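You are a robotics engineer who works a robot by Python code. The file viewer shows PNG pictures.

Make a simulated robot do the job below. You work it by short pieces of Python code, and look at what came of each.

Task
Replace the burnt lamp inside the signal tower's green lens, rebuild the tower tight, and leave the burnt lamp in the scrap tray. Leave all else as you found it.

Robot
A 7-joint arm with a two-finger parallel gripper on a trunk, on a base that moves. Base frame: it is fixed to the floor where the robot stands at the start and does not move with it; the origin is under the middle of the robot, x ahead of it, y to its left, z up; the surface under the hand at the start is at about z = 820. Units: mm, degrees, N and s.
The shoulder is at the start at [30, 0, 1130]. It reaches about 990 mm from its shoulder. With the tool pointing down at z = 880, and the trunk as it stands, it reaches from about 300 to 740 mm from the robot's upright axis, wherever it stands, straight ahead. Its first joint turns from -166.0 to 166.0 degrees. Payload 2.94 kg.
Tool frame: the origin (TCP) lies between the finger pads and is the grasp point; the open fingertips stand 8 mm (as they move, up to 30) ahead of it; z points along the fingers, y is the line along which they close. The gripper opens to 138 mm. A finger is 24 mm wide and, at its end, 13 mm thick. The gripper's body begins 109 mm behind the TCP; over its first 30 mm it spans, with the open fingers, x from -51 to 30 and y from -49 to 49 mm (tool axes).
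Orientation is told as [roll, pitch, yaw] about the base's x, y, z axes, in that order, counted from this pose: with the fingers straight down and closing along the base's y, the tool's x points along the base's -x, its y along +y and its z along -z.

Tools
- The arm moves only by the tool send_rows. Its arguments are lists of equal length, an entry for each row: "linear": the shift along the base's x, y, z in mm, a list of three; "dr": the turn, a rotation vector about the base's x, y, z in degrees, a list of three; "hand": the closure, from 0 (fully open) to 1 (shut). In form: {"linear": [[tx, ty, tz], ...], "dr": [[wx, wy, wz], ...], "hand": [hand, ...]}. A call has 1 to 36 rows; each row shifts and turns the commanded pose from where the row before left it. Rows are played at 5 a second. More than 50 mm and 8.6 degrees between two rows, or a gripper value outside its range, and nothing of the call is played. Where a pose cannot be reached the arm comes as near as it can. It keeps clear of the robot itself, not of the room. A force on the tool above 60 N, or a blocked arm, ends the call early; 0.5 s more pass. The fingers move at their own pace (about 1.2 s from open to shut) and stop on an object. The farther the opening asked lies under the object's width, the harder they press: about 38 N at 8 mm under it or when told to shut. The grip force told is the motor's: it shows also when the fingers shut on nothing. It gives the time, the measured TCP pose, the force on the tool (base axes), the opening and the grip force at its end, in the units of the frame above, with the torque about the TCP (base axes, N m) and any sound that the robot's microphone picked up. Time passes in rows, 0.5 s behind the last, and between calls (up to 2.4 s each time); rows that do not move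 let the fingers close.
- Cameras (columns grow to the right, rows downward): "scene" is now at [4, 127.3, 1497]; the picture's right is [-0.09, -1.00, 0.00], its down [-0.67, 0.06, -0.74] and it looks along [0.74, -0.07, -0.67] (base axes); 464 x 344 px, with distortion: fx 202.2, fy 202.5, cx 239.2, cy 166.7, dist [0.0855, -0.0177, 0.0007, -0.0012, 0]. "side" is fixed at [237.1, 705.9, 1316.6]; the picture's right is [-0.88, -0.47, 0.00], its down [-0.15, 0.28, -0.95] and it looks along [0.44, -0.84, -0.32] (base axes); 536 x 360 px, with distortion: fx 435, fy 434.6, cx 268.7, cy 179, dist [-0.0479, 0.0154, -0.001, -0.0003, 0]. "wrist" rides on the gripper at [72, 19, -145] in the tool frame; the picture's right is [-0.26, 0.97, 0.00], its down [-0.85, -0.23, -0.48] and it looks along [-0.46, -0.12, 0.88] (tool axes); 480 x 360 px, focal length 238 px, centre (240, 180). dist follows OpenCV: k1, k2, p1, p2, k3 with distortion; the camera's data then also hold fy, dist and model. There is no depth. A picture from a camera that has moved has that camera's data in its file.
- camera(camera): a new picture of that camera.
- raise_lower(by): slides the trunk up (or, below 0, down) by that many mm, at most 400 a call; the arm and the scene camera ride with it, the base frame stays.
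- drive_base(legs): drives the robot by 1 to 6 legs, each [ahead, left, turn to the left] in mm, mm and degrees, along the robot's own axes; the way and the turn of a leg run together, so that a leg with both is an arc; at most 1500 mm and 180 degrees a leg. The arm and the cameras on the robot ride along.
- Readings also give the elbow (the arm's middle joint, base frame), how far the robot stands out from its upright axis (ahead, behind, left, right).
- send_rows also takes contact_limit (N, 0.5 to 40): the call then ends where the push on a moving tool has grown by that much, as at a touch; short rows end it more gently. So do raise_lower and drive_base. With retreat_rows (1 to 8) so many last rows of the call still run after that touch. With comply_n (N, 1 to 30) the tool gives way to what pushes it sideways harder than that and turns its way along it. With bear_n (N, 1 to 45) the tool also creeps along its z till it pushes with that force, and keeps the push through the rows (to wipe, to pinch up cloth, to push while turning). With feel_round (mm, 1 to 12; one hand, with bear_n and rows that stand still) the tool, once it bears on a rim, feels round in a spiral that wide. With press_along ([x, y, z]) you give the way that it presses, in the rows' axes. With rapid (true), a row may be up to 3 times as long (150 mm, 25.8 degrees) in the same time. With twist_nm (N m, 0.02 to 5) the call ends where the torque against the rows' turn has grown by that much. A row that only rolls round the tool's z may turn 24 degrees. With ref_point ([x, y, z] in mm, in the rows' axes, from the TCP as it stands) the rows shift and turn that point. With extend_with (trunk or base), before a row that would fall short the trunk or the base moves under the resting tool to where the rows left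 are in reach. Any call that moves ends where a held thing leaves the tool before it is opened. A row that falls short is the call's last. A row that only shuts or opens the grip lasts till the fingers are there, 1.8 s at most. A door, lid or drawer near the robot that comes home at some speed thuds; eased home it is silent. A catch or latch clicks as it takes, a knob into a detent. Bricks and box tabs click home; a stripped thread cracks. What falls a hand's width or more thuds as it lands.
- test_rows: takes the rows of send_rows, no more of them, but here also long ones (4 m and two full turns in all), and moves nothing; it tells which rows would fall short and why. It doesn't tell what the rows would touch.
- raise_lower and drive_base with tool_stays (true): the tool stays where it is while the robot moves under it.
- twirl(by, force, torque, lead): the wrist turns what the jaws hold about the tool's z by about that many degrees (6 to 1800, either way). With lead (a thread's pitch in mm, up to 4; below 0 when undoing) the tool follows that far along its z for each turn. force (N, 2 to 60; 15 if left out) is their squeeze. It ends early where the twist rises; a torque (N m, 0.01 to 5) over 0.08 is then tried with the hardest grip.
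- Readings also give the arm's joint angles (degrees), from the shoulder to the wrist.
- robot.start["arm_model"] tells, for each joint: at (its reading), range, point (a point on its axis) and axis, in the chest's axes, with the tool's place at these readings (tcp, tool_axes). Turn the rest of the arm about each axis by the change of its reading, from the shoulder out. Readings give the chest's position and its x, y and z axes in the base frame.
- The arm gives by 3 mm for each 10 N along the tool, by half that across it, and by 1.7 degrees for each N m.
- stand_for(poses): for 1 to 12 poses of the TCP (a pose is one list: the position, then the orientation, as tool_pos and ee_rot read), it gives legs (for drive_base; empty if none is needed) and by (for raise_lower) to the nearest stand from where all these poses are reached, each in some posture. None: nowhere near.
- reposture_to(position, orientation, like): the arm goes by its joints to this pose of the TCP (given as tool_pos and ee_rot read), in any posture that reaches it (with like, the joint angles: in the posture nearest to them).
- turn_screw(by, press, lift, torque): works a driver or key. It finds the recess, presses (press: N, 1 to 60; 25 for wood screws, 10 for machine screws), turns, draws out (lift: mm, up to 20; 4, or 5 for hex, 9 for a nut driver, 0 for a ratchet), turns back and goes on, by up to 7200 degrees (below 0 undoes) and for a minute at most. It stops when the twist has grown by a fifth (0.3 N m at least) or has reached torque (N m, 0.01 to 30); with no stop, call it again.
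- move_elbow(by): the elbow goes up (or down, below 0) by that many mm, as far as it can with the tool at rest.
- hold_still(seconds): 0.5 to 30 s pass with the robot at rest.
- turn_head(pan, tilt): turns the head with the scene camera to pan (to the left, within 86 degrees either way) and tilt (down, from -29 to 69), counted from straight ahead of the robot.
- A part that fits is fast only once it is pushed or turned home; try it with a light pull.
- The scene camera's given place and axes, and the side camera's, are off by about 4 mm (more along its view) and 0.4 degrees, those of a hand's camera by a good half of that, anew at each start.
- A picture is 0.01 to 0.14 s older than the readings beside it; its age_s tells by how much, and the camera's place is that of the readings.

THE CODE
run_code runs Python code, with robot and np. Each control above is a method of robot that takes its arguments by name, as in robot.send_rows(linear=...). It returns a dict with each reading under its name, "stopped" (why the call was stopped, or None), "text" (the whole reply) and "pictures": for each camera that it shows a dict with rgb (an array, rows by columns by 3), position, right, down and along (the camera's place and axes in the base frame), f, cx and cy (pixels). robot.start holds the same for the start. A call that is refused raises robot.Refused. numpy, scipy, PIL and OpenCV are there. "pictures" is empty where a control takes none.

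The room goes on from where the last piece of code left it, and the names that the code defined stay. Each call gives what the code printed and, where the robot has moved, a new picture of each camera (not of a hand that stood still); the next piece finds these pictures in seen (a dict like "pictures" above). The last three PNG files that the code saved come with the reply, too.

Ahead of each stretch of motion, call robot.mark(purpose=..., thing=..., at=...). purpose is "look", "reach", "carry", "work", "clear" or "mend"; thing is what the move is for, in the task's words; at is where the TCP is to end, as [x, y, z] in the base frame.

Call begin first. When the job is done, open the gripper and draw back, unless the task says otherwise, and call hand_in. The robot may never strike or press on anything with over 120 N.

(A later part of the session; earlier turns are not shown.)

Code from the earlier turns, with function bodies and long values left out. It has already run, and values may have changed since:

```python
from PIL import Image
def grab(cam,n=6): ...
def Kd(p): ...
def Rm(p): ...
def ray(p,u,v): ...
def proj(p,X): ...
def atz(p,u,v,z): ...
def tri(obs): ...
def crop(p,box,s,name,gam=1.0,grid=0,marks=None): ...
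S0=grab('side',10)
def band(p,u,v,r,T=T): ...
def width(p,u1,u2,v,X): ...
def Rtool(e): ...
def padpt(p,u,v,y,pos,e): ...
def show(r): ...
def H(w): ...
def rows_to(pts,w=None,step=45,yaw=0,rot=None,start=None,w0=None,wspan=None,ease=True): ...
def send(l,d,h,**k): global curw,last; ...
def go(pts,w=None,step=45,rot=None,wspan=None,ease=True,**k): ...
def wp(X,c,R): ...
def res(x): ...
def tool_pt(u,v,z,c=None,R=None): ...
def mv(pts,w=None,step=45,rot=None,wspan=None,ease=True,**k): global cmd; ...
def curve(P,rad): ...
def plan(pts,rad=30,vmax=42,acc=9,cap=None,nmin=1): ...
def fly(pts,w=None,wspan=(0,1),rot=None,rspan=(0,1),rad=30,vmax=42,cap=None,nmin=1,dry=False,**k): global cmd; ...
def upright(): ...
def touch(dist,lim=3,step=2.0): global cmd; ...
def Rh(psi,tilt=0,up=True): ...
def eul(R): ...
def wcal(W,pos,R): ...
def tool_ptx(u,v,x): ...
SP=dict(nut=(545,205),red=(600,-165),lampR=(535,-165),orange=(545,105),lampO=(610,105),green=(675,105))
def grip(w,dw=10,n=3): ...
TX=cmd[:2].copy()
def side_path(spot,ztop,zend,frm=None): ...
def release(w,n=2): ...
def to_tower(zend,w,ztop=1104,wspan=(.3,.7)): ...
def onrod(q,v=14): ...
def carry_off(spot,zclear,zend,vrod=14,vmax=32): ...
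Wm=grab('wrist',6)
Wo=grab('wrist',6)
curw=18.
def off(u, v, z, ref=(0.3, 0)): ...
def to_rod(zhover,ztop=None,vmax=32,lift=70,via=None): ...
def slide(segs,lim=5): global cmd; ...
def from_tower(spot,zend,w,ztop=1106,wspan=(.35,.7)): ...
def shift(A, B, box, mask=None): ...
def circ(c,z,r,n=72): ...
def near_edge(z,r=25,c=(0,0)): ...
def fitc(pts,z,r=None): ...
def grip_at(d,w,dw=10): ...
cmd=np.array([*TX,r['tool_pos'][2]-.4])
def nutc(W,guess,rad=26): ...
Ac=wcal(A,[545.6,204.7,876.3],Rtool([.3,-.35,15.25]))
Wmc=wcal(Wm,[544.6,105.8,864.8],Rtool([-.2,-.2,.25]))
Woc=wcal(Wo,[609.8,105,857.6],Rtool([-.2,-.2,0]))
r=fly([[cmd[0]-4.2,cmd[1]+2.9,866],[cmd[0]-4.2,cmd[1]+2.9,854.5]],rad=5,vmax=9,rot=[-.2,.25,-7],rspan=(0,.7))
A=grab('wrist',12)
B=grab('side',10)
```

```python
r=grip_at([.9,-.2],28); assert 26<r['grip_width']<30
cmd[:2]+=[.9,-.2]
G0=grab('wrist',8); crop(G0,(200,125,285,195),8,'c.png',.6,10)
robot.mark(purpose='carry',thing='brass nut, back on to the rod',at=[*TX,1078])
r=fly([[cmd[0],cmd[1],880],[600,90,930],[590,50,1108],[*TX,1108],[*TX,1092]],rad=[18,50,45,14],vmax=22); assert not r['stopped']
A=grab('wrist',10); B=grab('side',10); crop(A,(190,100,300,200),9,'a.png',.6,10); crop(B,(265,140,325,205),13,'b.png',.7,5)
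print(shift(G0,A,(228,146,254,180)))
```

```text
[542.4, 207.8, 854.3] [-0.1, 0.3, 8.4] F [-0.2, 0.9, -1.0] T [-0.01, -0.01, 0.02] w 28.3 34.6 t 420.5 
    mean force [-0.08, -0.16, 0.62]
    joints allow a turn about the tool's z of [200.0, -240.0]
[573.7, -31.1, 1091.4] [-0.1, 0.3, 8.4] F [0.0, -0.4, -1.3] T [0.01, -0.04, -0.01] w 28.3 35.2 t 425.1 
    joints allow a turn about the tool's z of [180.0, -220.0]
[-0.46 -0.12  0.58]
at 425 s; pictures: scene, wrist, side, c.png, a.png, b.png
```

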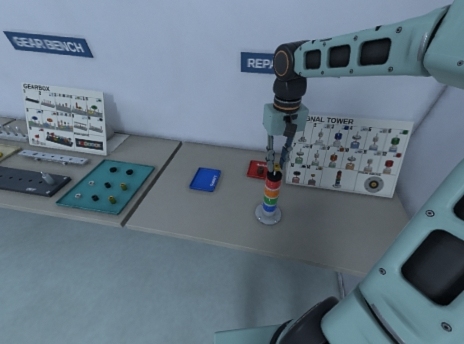

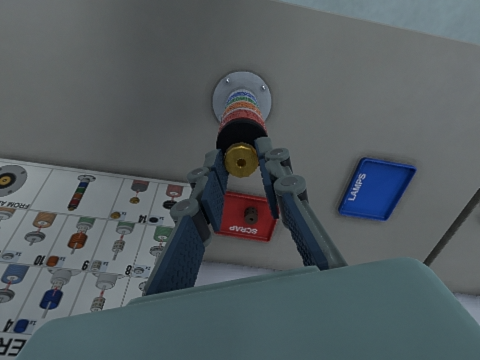

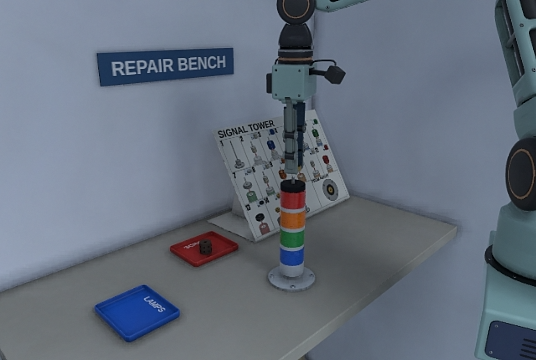

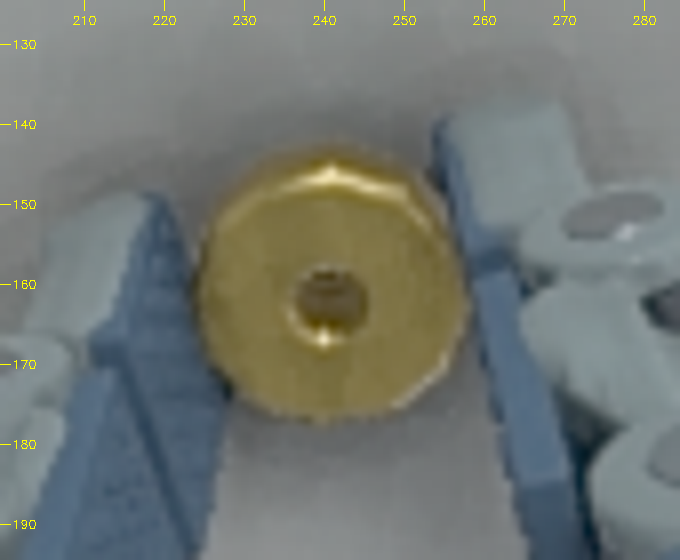

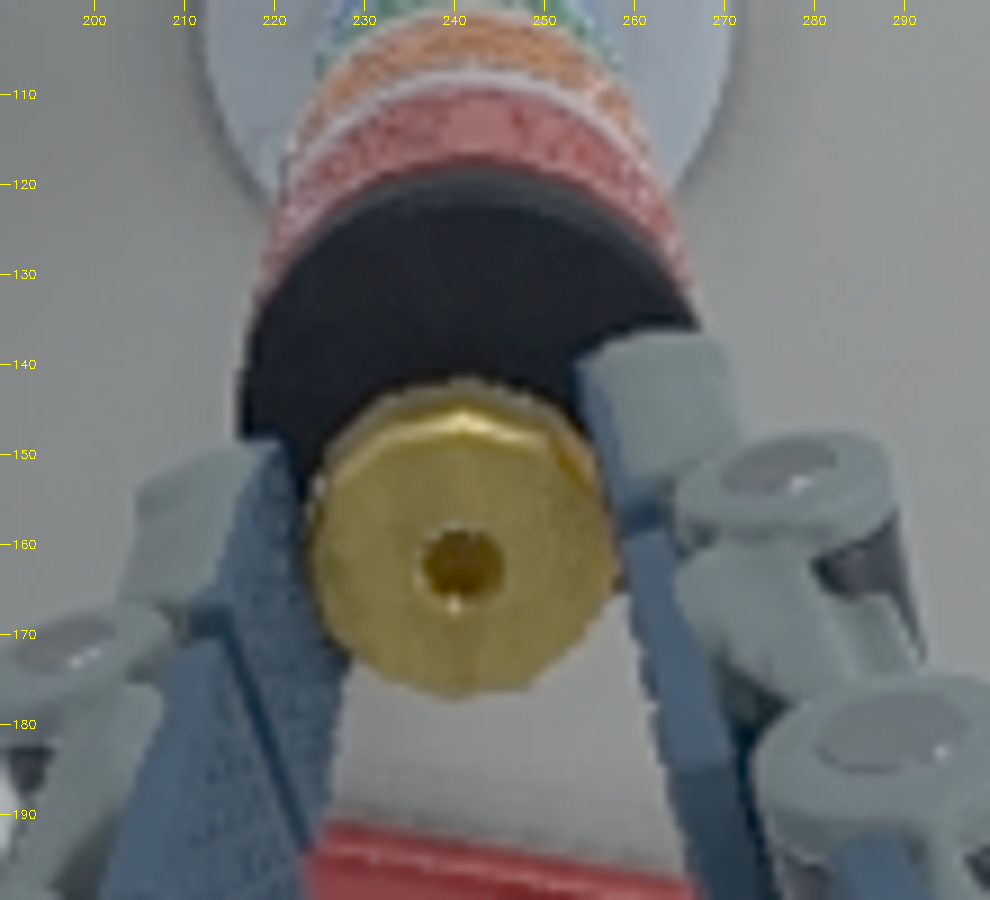

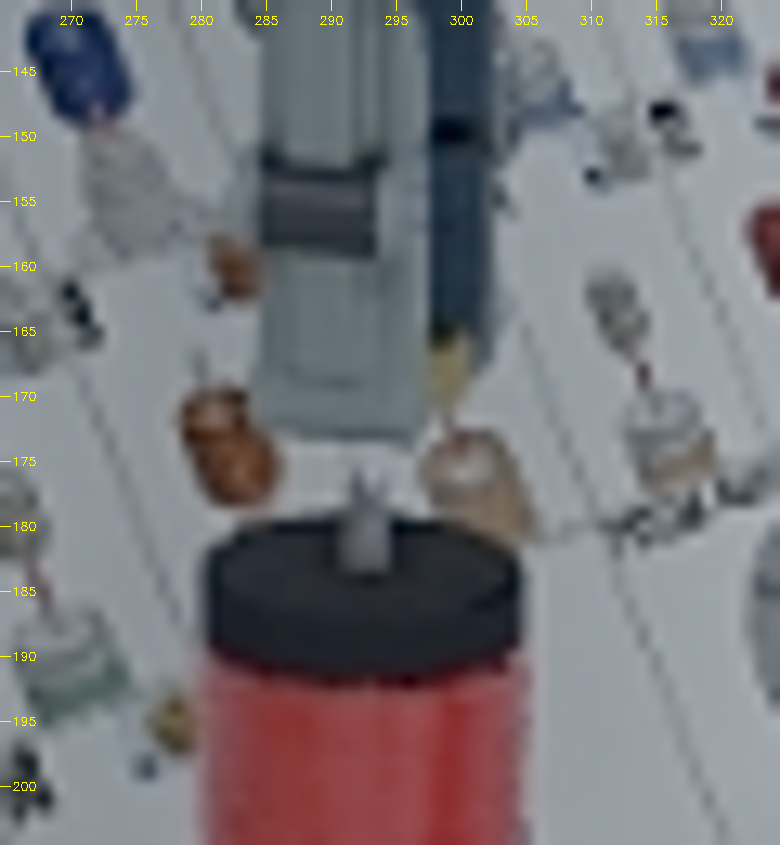

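```python
L=[[.4,.7,-1.5],[.2,.3,-1.5]]+[[0,0,-1.2]]*15
r=send(L,[[0,-.1,0]]*2+[[0,0,0]]*15,[H(curw)]*len(L),contact_limit=3); cmd=np.array([*TX,r['tool_pos'][2]-.4]); print(r['text'])
A=grab('wrist',10); B=grab('side',10); crop(A,(190,100,300,200),9,'a.png',.6,10); crop(B,(265,140,325,205),13,'b.png',.7,5)
```

```text
[574.6, -29.7, 1073.8] [-0.1, 0.3, 8.4] F [1.2, 0.1, 0.9] T [-0.02, -0.02, 0.0] w 28.3 35.1 t 429.0 stopped in row 17: the force on the tool changed by as much as was asked; the commanded pose now lies on the row's line, as far along as the tool got
    joints allow a turn about the tool's z of [180.0, -220.0]
    stopped in row 17 the force on the tool changed by as much as was asked; the commanded pose now lies on the row's line, as far along as the tool got
time_s: 429.0
tool_pos: [574.6, -29.7, 1073.8]
ee_rot: [-0.1, 0.3, 8.4]
ft_force: [1.2, 0.1, 0.9]
torque: [-0.02, -0.02, 0.0]
grip_width: 28.3
finger_force: 35.1
joint angles: [63.8, 30.6, 78.7, 105.7, -32.0, 71.0, 16.4]
elbow: [258.3, -156.1, 1434.4]
joints allow a turn about the tool's z of: [180.0, -220.0]
trunk travel left (down, up): [-348.0, 106.0]
robot x, y, heading: [113.7, 2.6, -0.2]
stands out: [513.0, 283.0, 283.0, 283.0]
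chest position: [116.1, 0.6, 1127.1]
chest axes: [[1.0, 0.0, 0.0], [0.0, 1.0, 0.0], [0.0, 0.0, 1.0]]
head pan, tilt: [-5.2, 42.2]
stopped in row 17: the force on the tool changed by as much as was asked; the commanded pose now lies on the row's line, as far along as the tool got
at 429 s; pictures: scene, wrist, side, a.png, b.png
```

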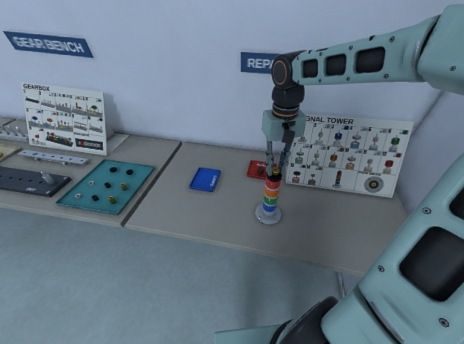

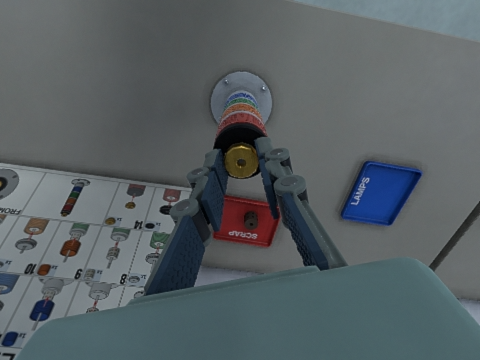

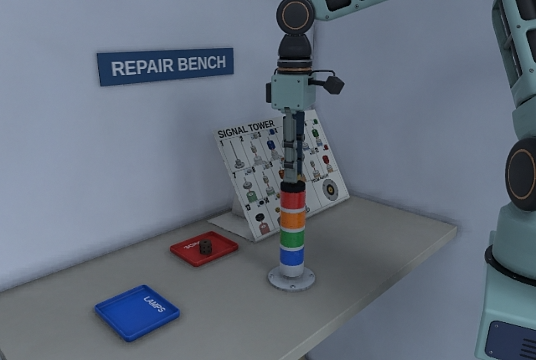

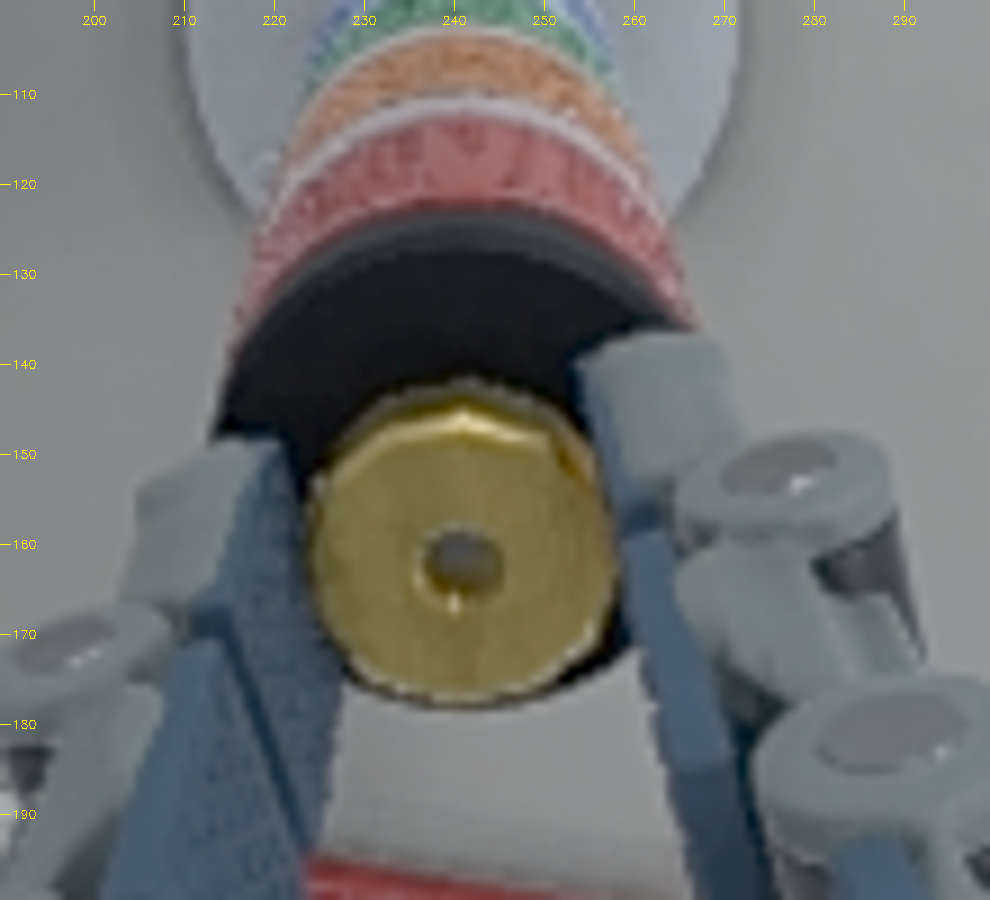

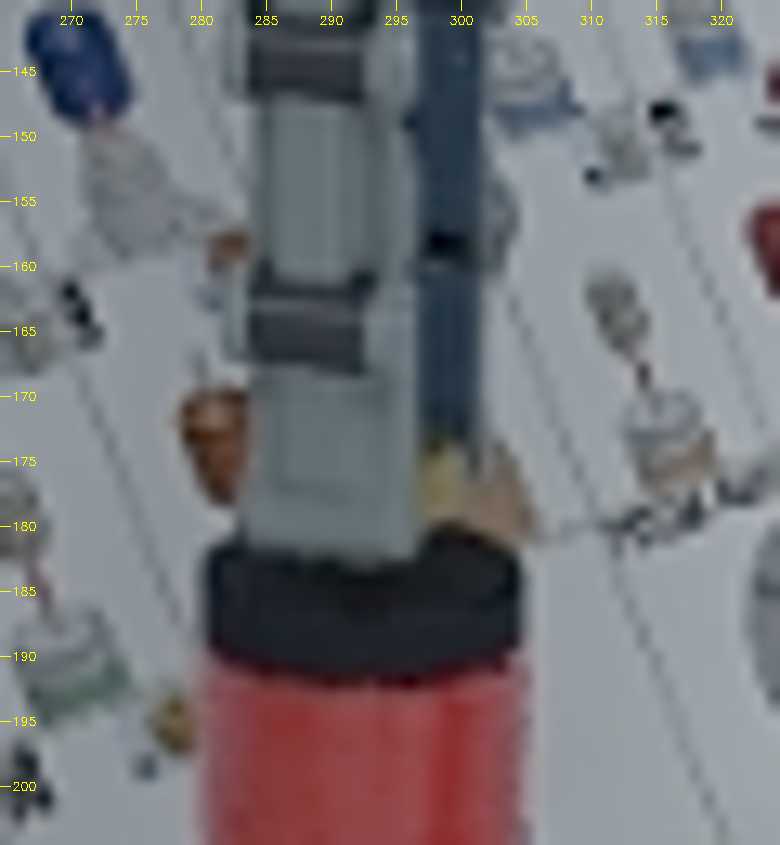

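```python
robot.mark(purpose='work',thing='brass nut: screw it down tight',at=[*TX,1070])
r=robot.twirl(by=1800,force=15,torque=0.5,lead=1.0); last=r; print(r['text'])
A=grab('wrist',10); B=grab('side',10); crop(A,(190,100,300,200),9,'a.png',.6,10); crop(B,(265,140,325,205),13,'b.png',.7,5)
```

```text
time_s: 495.2
tool_pos: [575.2, -29.3, 1071.1]
ee_rot: [-0.1, -0.1, -152.1]
ft_force: [0.5, -0.3, -0.7]
mean force: [0.2, 0.01, 0.13]
torque: [0.01, 0.02, 0.0]
grip_width: 41.6
finger_force: 0.1
joint angles: [-2.5, 11.6, -7.4, 105.9, 1.7, 62.7, 146.4]
elbow: [252.5, -0.6, 1474.1]
trunk travel left (down, up): [-347.0, 106.0]
robot x, y, heading: [113.7, 2.6, -0.2]
stands out: [554.0, 283.0, 283.0, 283.0]
chest position: [116.1, 0.6, 1127.2]
chest axes: [[1.0, 0.0, 0.0], [0.0, 1.0, 0.0], [0.0, 0.0, 1.0]]
head pan, tilt: [-5.2, 42.2]
fingers rolled: 1240.0
strokes: 8
at 495 s; pictures: scene, wrist, side, a.png, b.png
```

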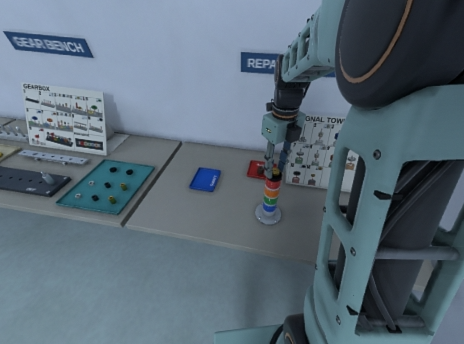

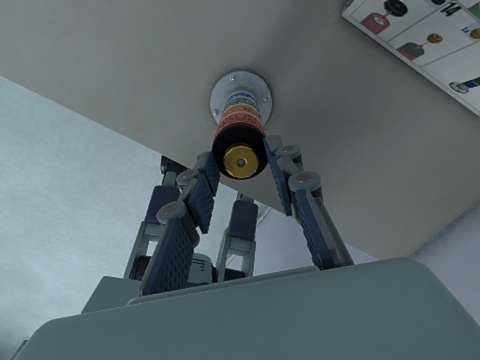

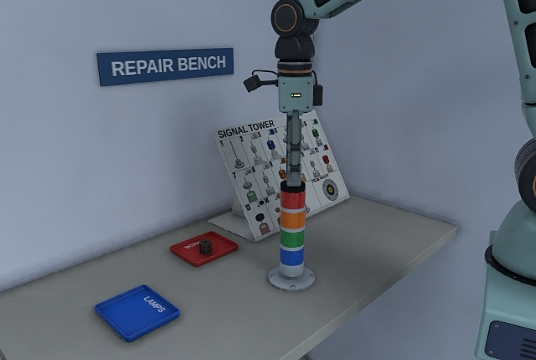

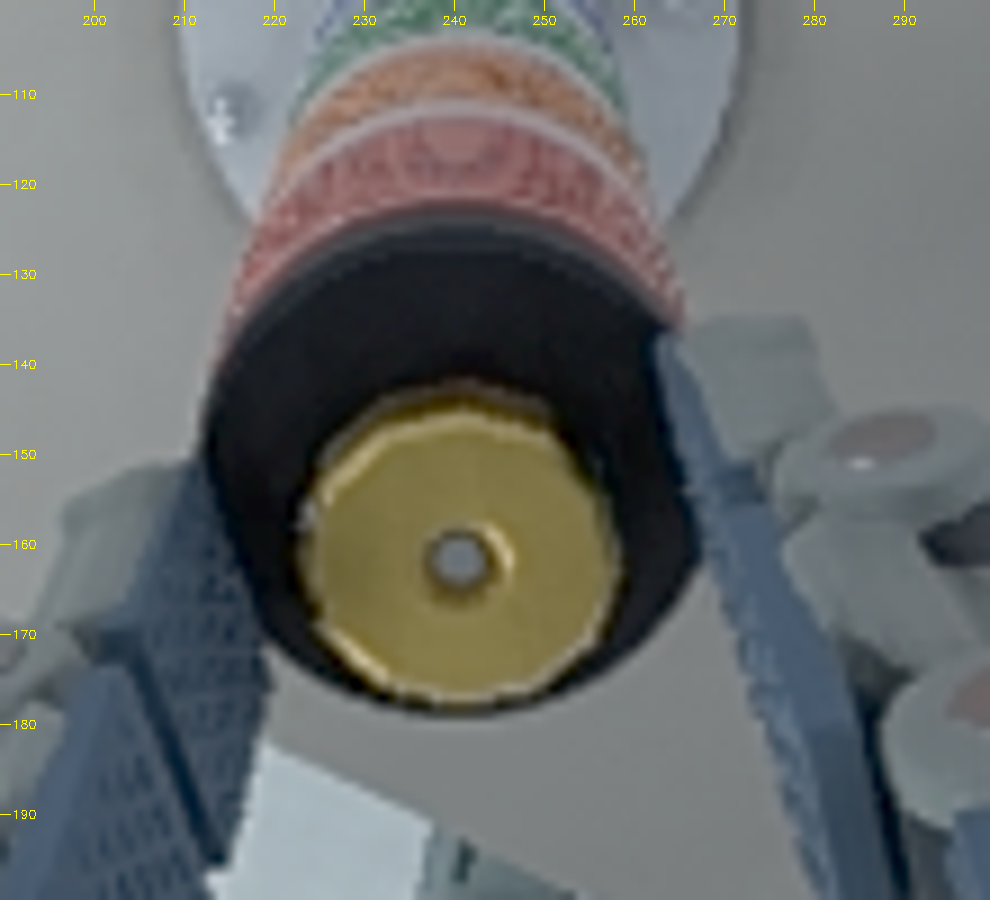

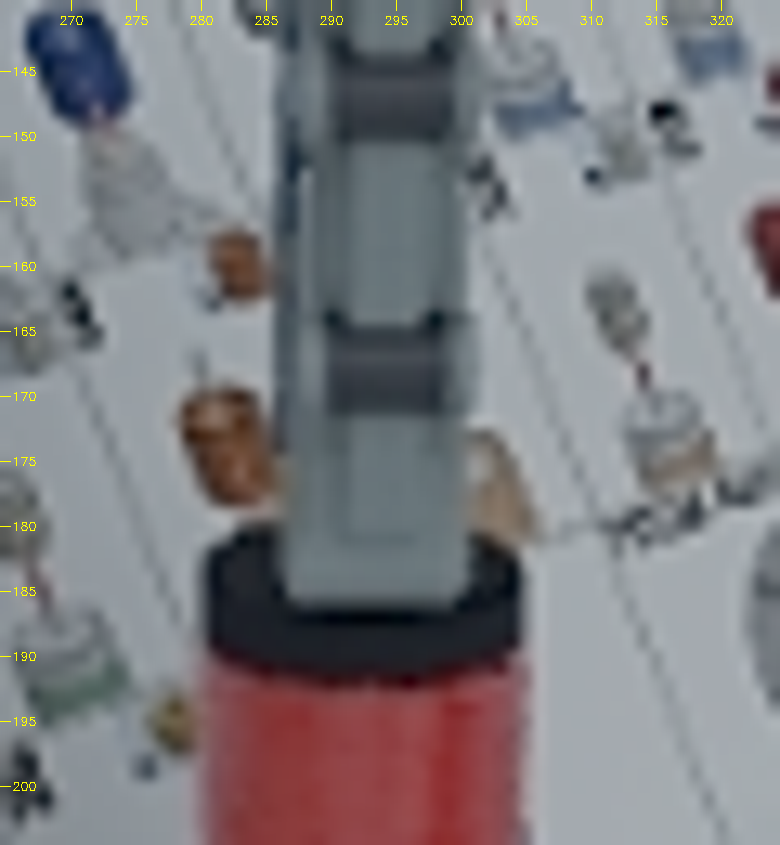

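```python
r=robot.twirl(by=900,force=15,torque=0.5,lead=1.0); last=r; print(r['text'])
A=grab('wrist',10); B=grab('side',10); crop(A,(190,100,300,200),9,'a.png',.6,10); crop(B,(265,140,325,205),13,'b.png',.7,5)
```

```text
time_s: 555.6
tool_pos: [574.4, -30.1, 1065.7]
ee_rot: [-0.3, -0.4, -66.7]
ft_force: [0.7, -0.5, -0.3]
mean force: [0.0, 0.06, 0.04]
torque: [0.03, -0.03, -0.01]
grip_width: 41.6
finger_force: 0.0
joint angles: [-0.5, 11.7, -4.8, 106.4, 0.5, 62.0, 62.4]
elbow: [252.3, -4.0, 1472.3]
trunk travel left (down, up): [-347.0, 106.0]
robot x, y, heading: [113.7, 2.6, -0.2]
stands out: [516.0, 283.0, 283.0, 283.0]
chest position: [116.1, 0.6, 1127.2]
chest axes: [[1.0, 0.0, 0.0], [0.0, 1.0, 0.0], [0.0, 0.0, 1.0]]
head pan, tilt: [-5.2, 42.2]
fingers rolled: 455.0
strokes: 8
at 556 s; pictures: scene, wrist, side, a.png, b.png
```

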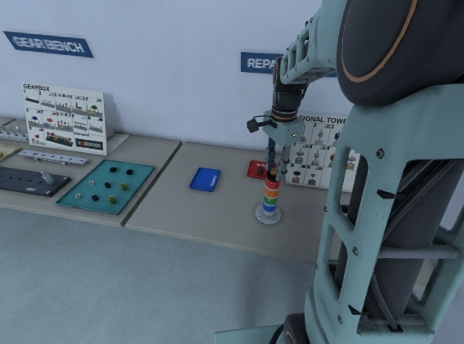

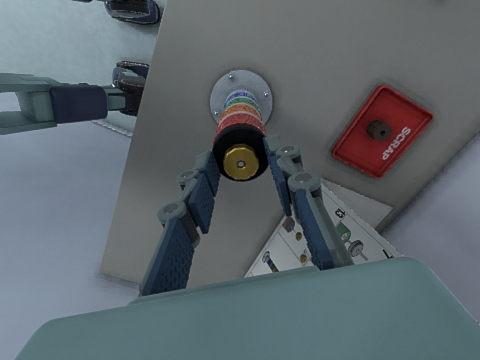

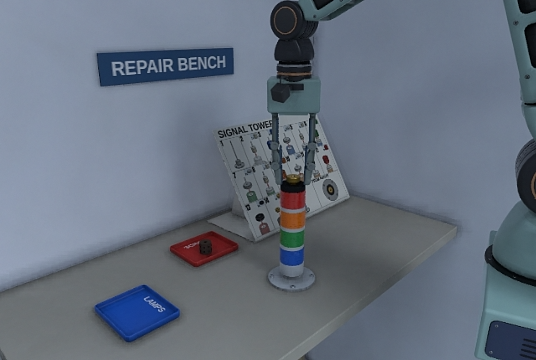

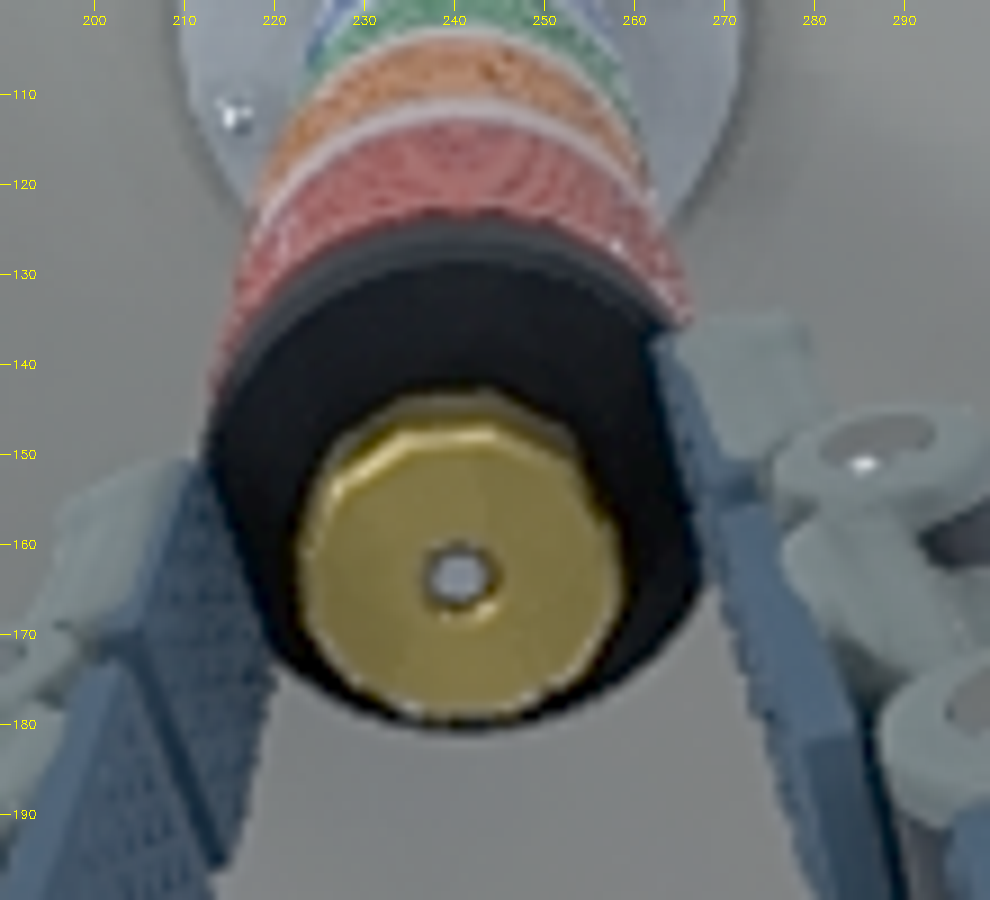

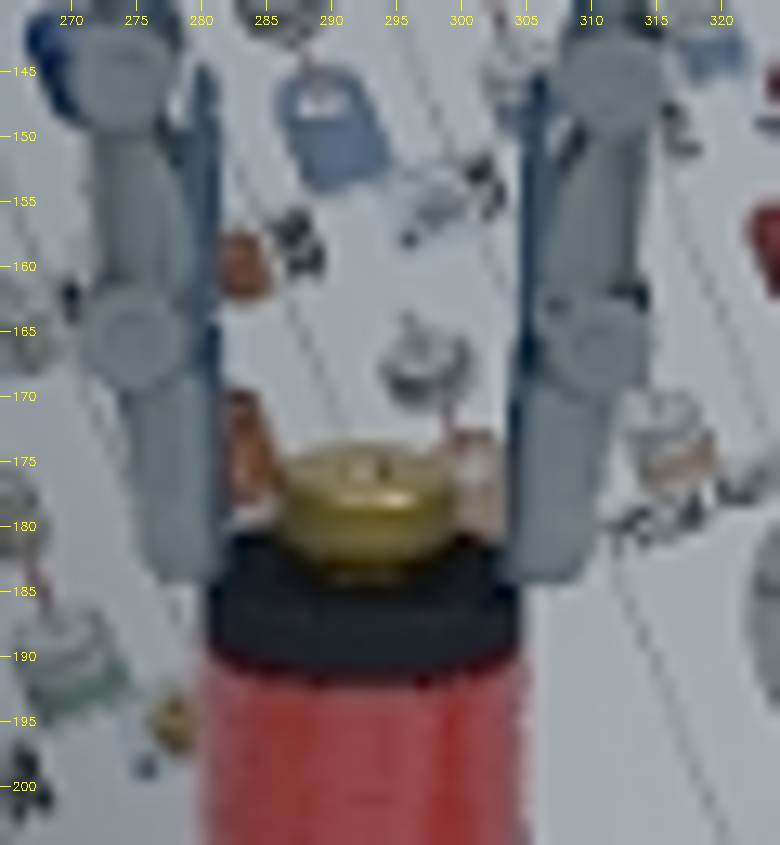

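```python
print(shift(S0,B,(285,172,301,193)))
curw=41.6
r=send([[0,0,.8],[0,0,.7],[0,0,0],[0,0,0],[0,0,0],[0,0,0]],[[0,0,6],[0,0,6],[0,0,3],[0,0,0],[0,0,0],[0,0,0]],[H(41),H(38),H(34),H(18),H(18),H(18)])
A=grab('wrist',8); crop(A,(200,125,285,195),9,'a.png',.6,10)
n=20
r=send([[0,0,0]]*n,[[0,0,-.5]]*n,[H(18)]*n,twist_nm=0.4); print(r['text'])
A=grab('wrist',8); crop(A,(200,125,285,195),9,'b.png',.6,10)
```

```text
[ 0.02 -0.2   0.97]
[575.1, -30.6, 1068.9] [-0.3, -0.5, -51.5] F [0.4, -1.0, 0.9] T [-0.02, 0.03, 0.01] w 27.9 32.2 t 557.4 
    mean force [0.68, -0.47, -0.11]
    joints allow a turn about the tool's z of [130.0, -230.0]
[575.6, -30.5, 1067.3] [-0.1, -0.3, -61.3] F [0.7, 1.9, -0.2] T [0.01, 0.0, 0.25] w 28.0 32.1 t 563.4 
    joints allow a turn about the tool's z of [120.0, -230.0]
time_s: 563.4
tool_pos: [575.6, -30.5, 1067.3]
ee_rot: [-0.1, -0.3, -61.3]
ft_force: [0.7, 1.9, -0.2]
torque: [0.01, 0.0, 0.25]
grip_width: 28.0
finger_force: 32.1
joint angles: [0.1, 11.5, -4.3, 106.4, 0.6, 62.0, 56.7]
elbow: [251.1, -2.0, 1474.1]
joints allow a turn about the tool's z of: [120.0, -230.0]
trunk travel left (down, up): [-347.0, 106.0]
robot x, y, heading: [113.7, 2.6, -0.2]
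stands out: [516.0, 283.0, 283.0, 283.0]
chest position: [116.1, 0.8, 1127.2]
chest axes: [[1.0, 0.0001, 0.0], [-0.0001, 1.0, -0.0002], [0.0, 0.0002, 1.0]]
head pan, tilt: [-5.2, 42.2]
at 563 s; pictures: scene, wrist, side, a.png, b.png
```

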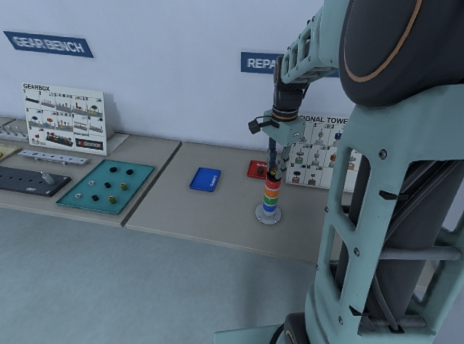

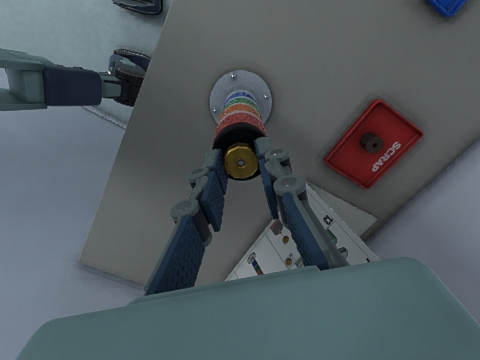

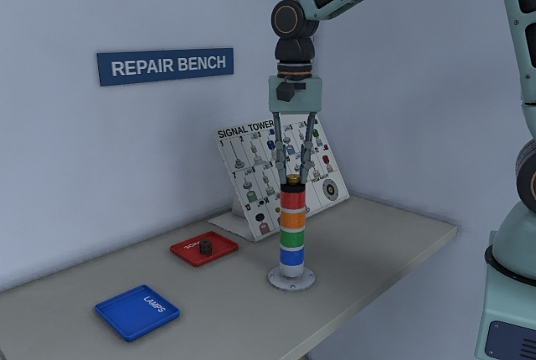

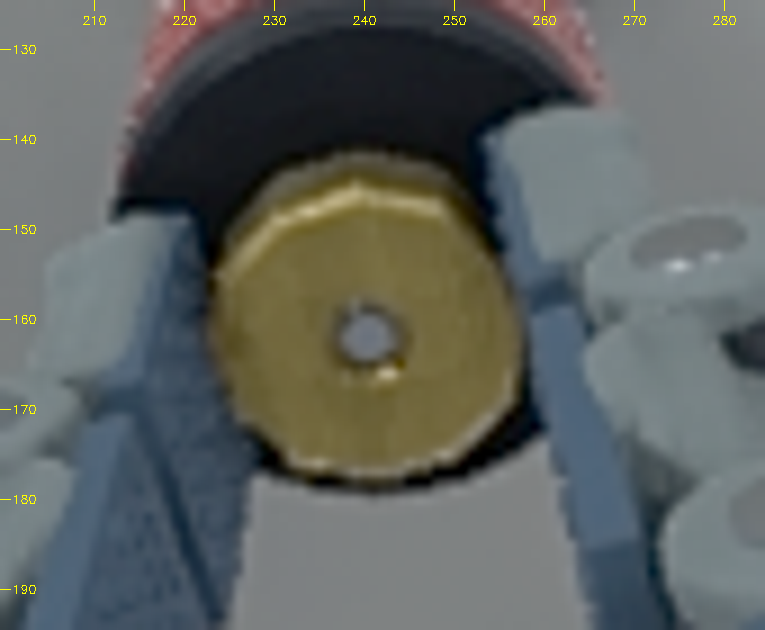

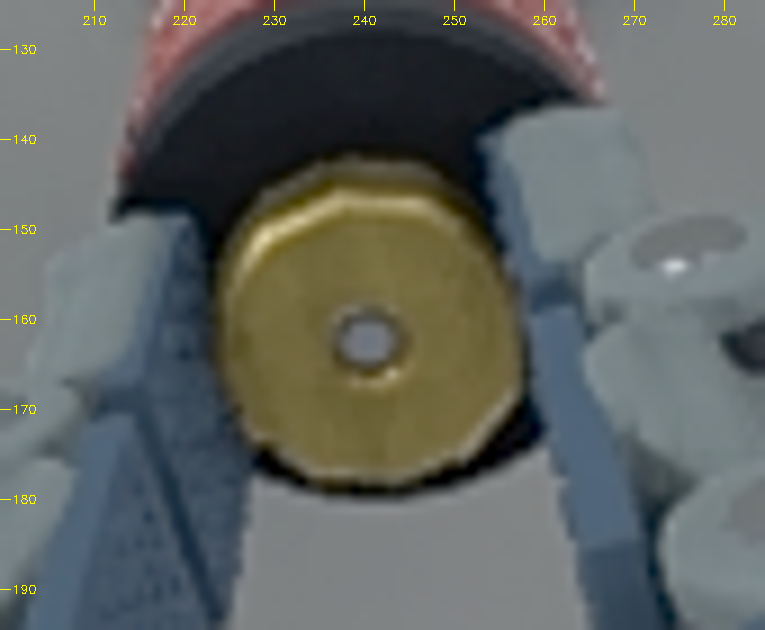

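```python
cmd=np.array([574.8,-30.3,1068.3])
robot.mark(purpose='clear',thing='signal tower',at=[490,-10,1190])
release(50)
r=fly([[cmd[0],cmd[1],1150],[490,-10,1190]],rad=50,w=138,wspan=(0,.8),rot=upright(),rspan=(.25,1),vmax=26,nmin=12); print(r['text'])
A=grab('wrist',10); B=grab('side',12); C=grab('scene',8)
i1=Image.fromarray(((S0['rgb']/255.)**.7*255).astype(np.uint8)).crop((262,165,322,295)).resize((480,1040),Image.BICUBIC); i2=Image.fromarray(((B['rgb']/255.)**.7*255).astype(np.uint8)).crop((262,165,322,295)).resize((480,1040),Image.BICUBIC)
im=Image.new('RGB',(960,1040)); im.paste(i1,(0,0)); im.paste(i2,(480,0)); im.save('a.png')
crop(B,(85,215,250,350),6,'b.png',.7)
for n,b in [('nut',(285,172,301,185)),('cap',(279,183,306,195)),('red/or',(281,204,304,217)),('or/gr',(281,224,304,236)),('gr/bl',(281,242,303,255)),('scrap',(168,243,197,268)),('lamps',(95,300,120,335)),('board',(220,120,280,160))]: print(n,shift(S0,B,b))
```

```text
[575.3, -29.9, 1068.3] [-0.1, -0.3, -61.7] F [0.5, 0.0, -0.5] T [-0.02, 0.0, 0.02] w 49.5 0.0 t 564.3 
    mean force [0.16, 0.29, -0.1]
    joints allow a turn about the tool's z of [120.0, -230.0]
[490.3, -9.6, 1189.0] [-0.2, 0.4, 0.3] F [-0.2, 0.1, 0.3] T [0.03, 0.03, -0.02] w 138.2 0.0 t 567.9 
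    joints allow a turn about the tool's z of [60.0, -230.0]
time_s: 567.9
tool_pos: [490.3, -9.6, 1189.0]
ee_rot: [-0.2, 0.4, 0.3]
ft_force: [-0.2, 0.1, 0.3]
torque: [0.03, 0.03, -0.02]
grip_width: 138.2
finger_force: 0.0
joint angles: [-22.9, -6.7, -22.0, 106.2, -2.7, 80.2, 1.2]
elbow: [141.0, -17.7, 1487.1]
joints allow a turn about the tool's z of: [60.0, -230.0]
trunk travel left (down, up): [-347.0, 106.0]
robot x, y, heading: [113.7, 2.6, -0.2]
stands out: [427.0, 283.0, 283.0, 283.0]
chest position: [116.3, 0.6, 1127.2]
chest axes: [[1.0, 0.0, -0.0002], [0.0, 1.0, 0.0], [0.0002, 0.0, 1.0]]
head pan, tilt: [-5.2, 42.2]
nut [-0.01  0.06  0.99]
cap [-0.24  0.24  0.98]
red/or [0.12 0.16 0.98]
or/gr [0.09 0.11 0.99]
gr/bl [-0.28  0.01  0.99]
scrap [0.01 0.   0.99]
lamps [-0.18  0.03  0.99]
board [ 0.   -0.01  1.  ]
at 568 s; pictures: scene, wrist, side, a.png, b.png
```

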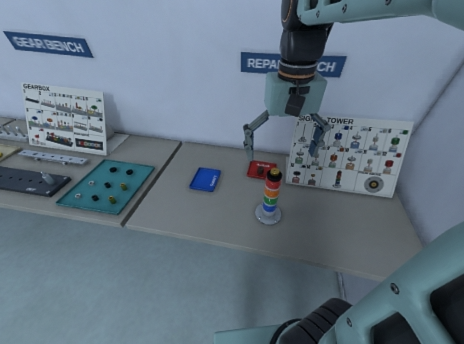

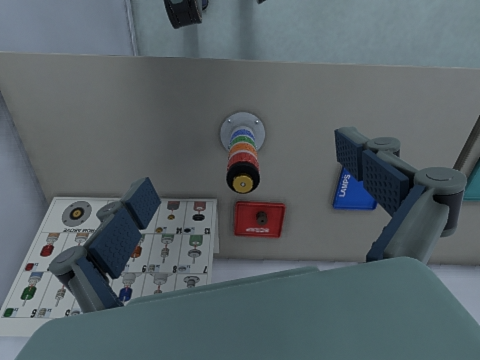

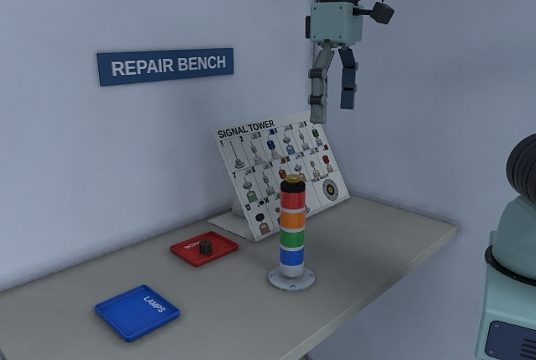

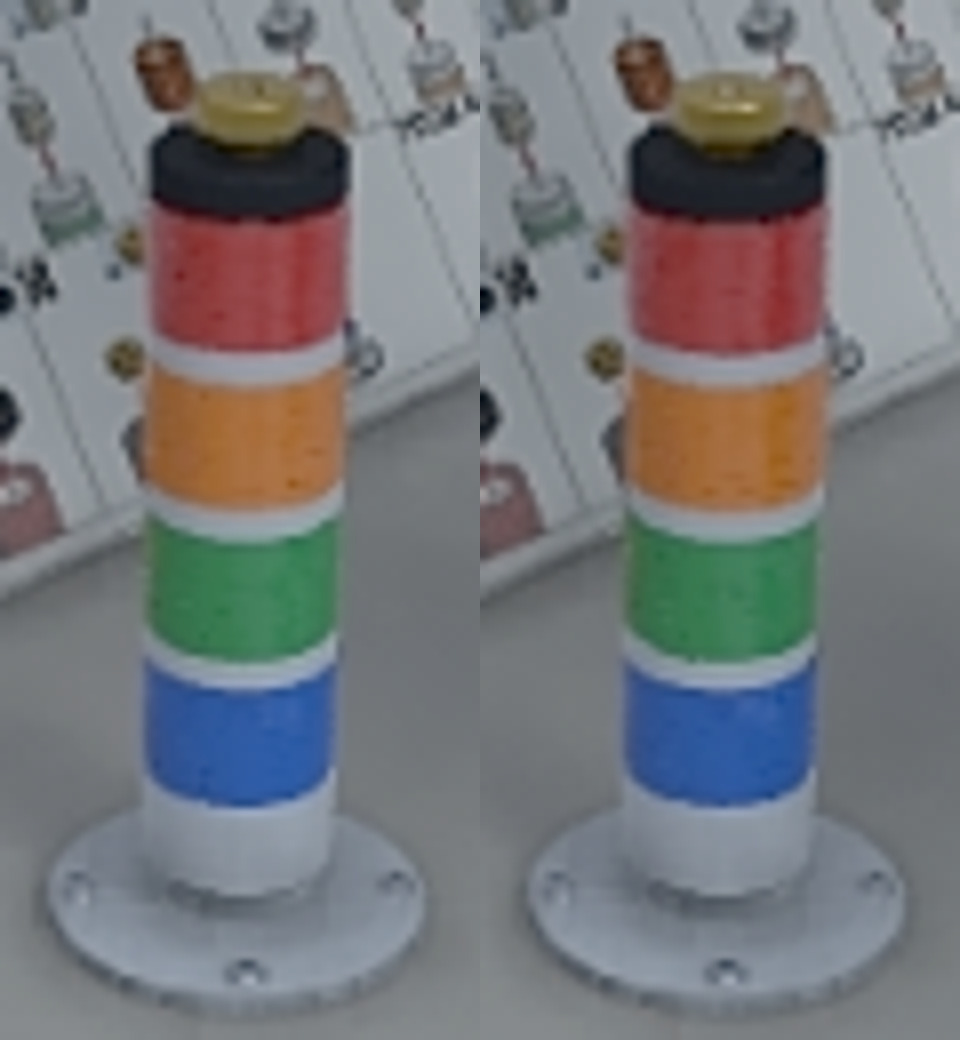

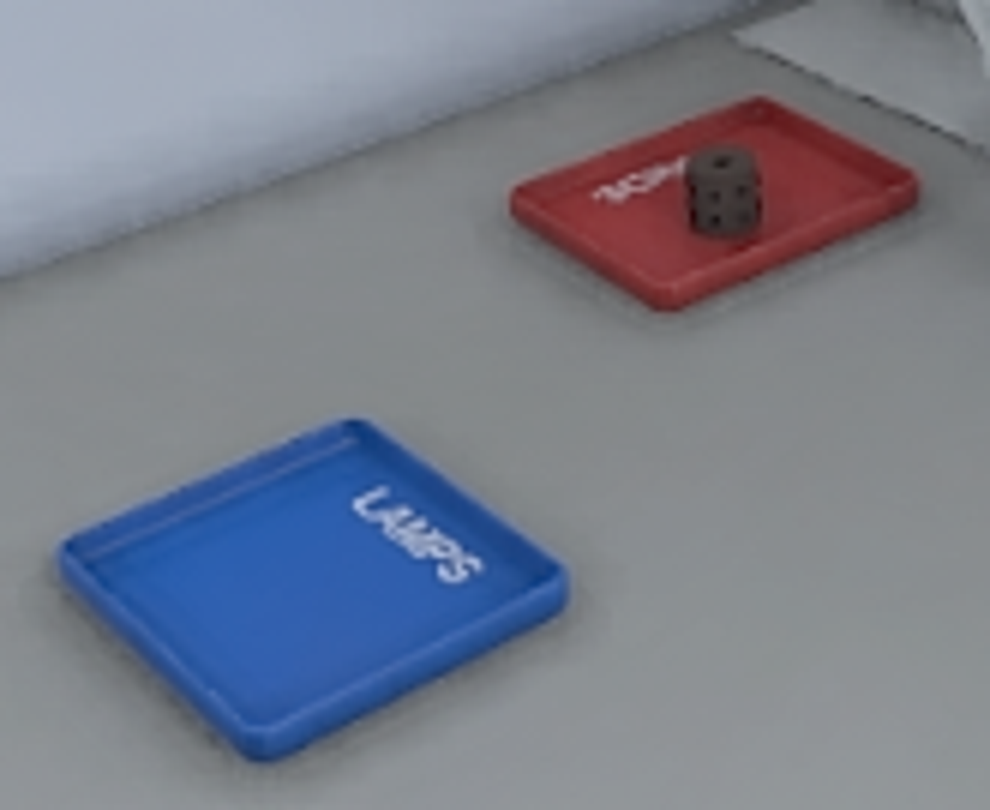

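Request:
hand_in()

```text
Handed in.
```

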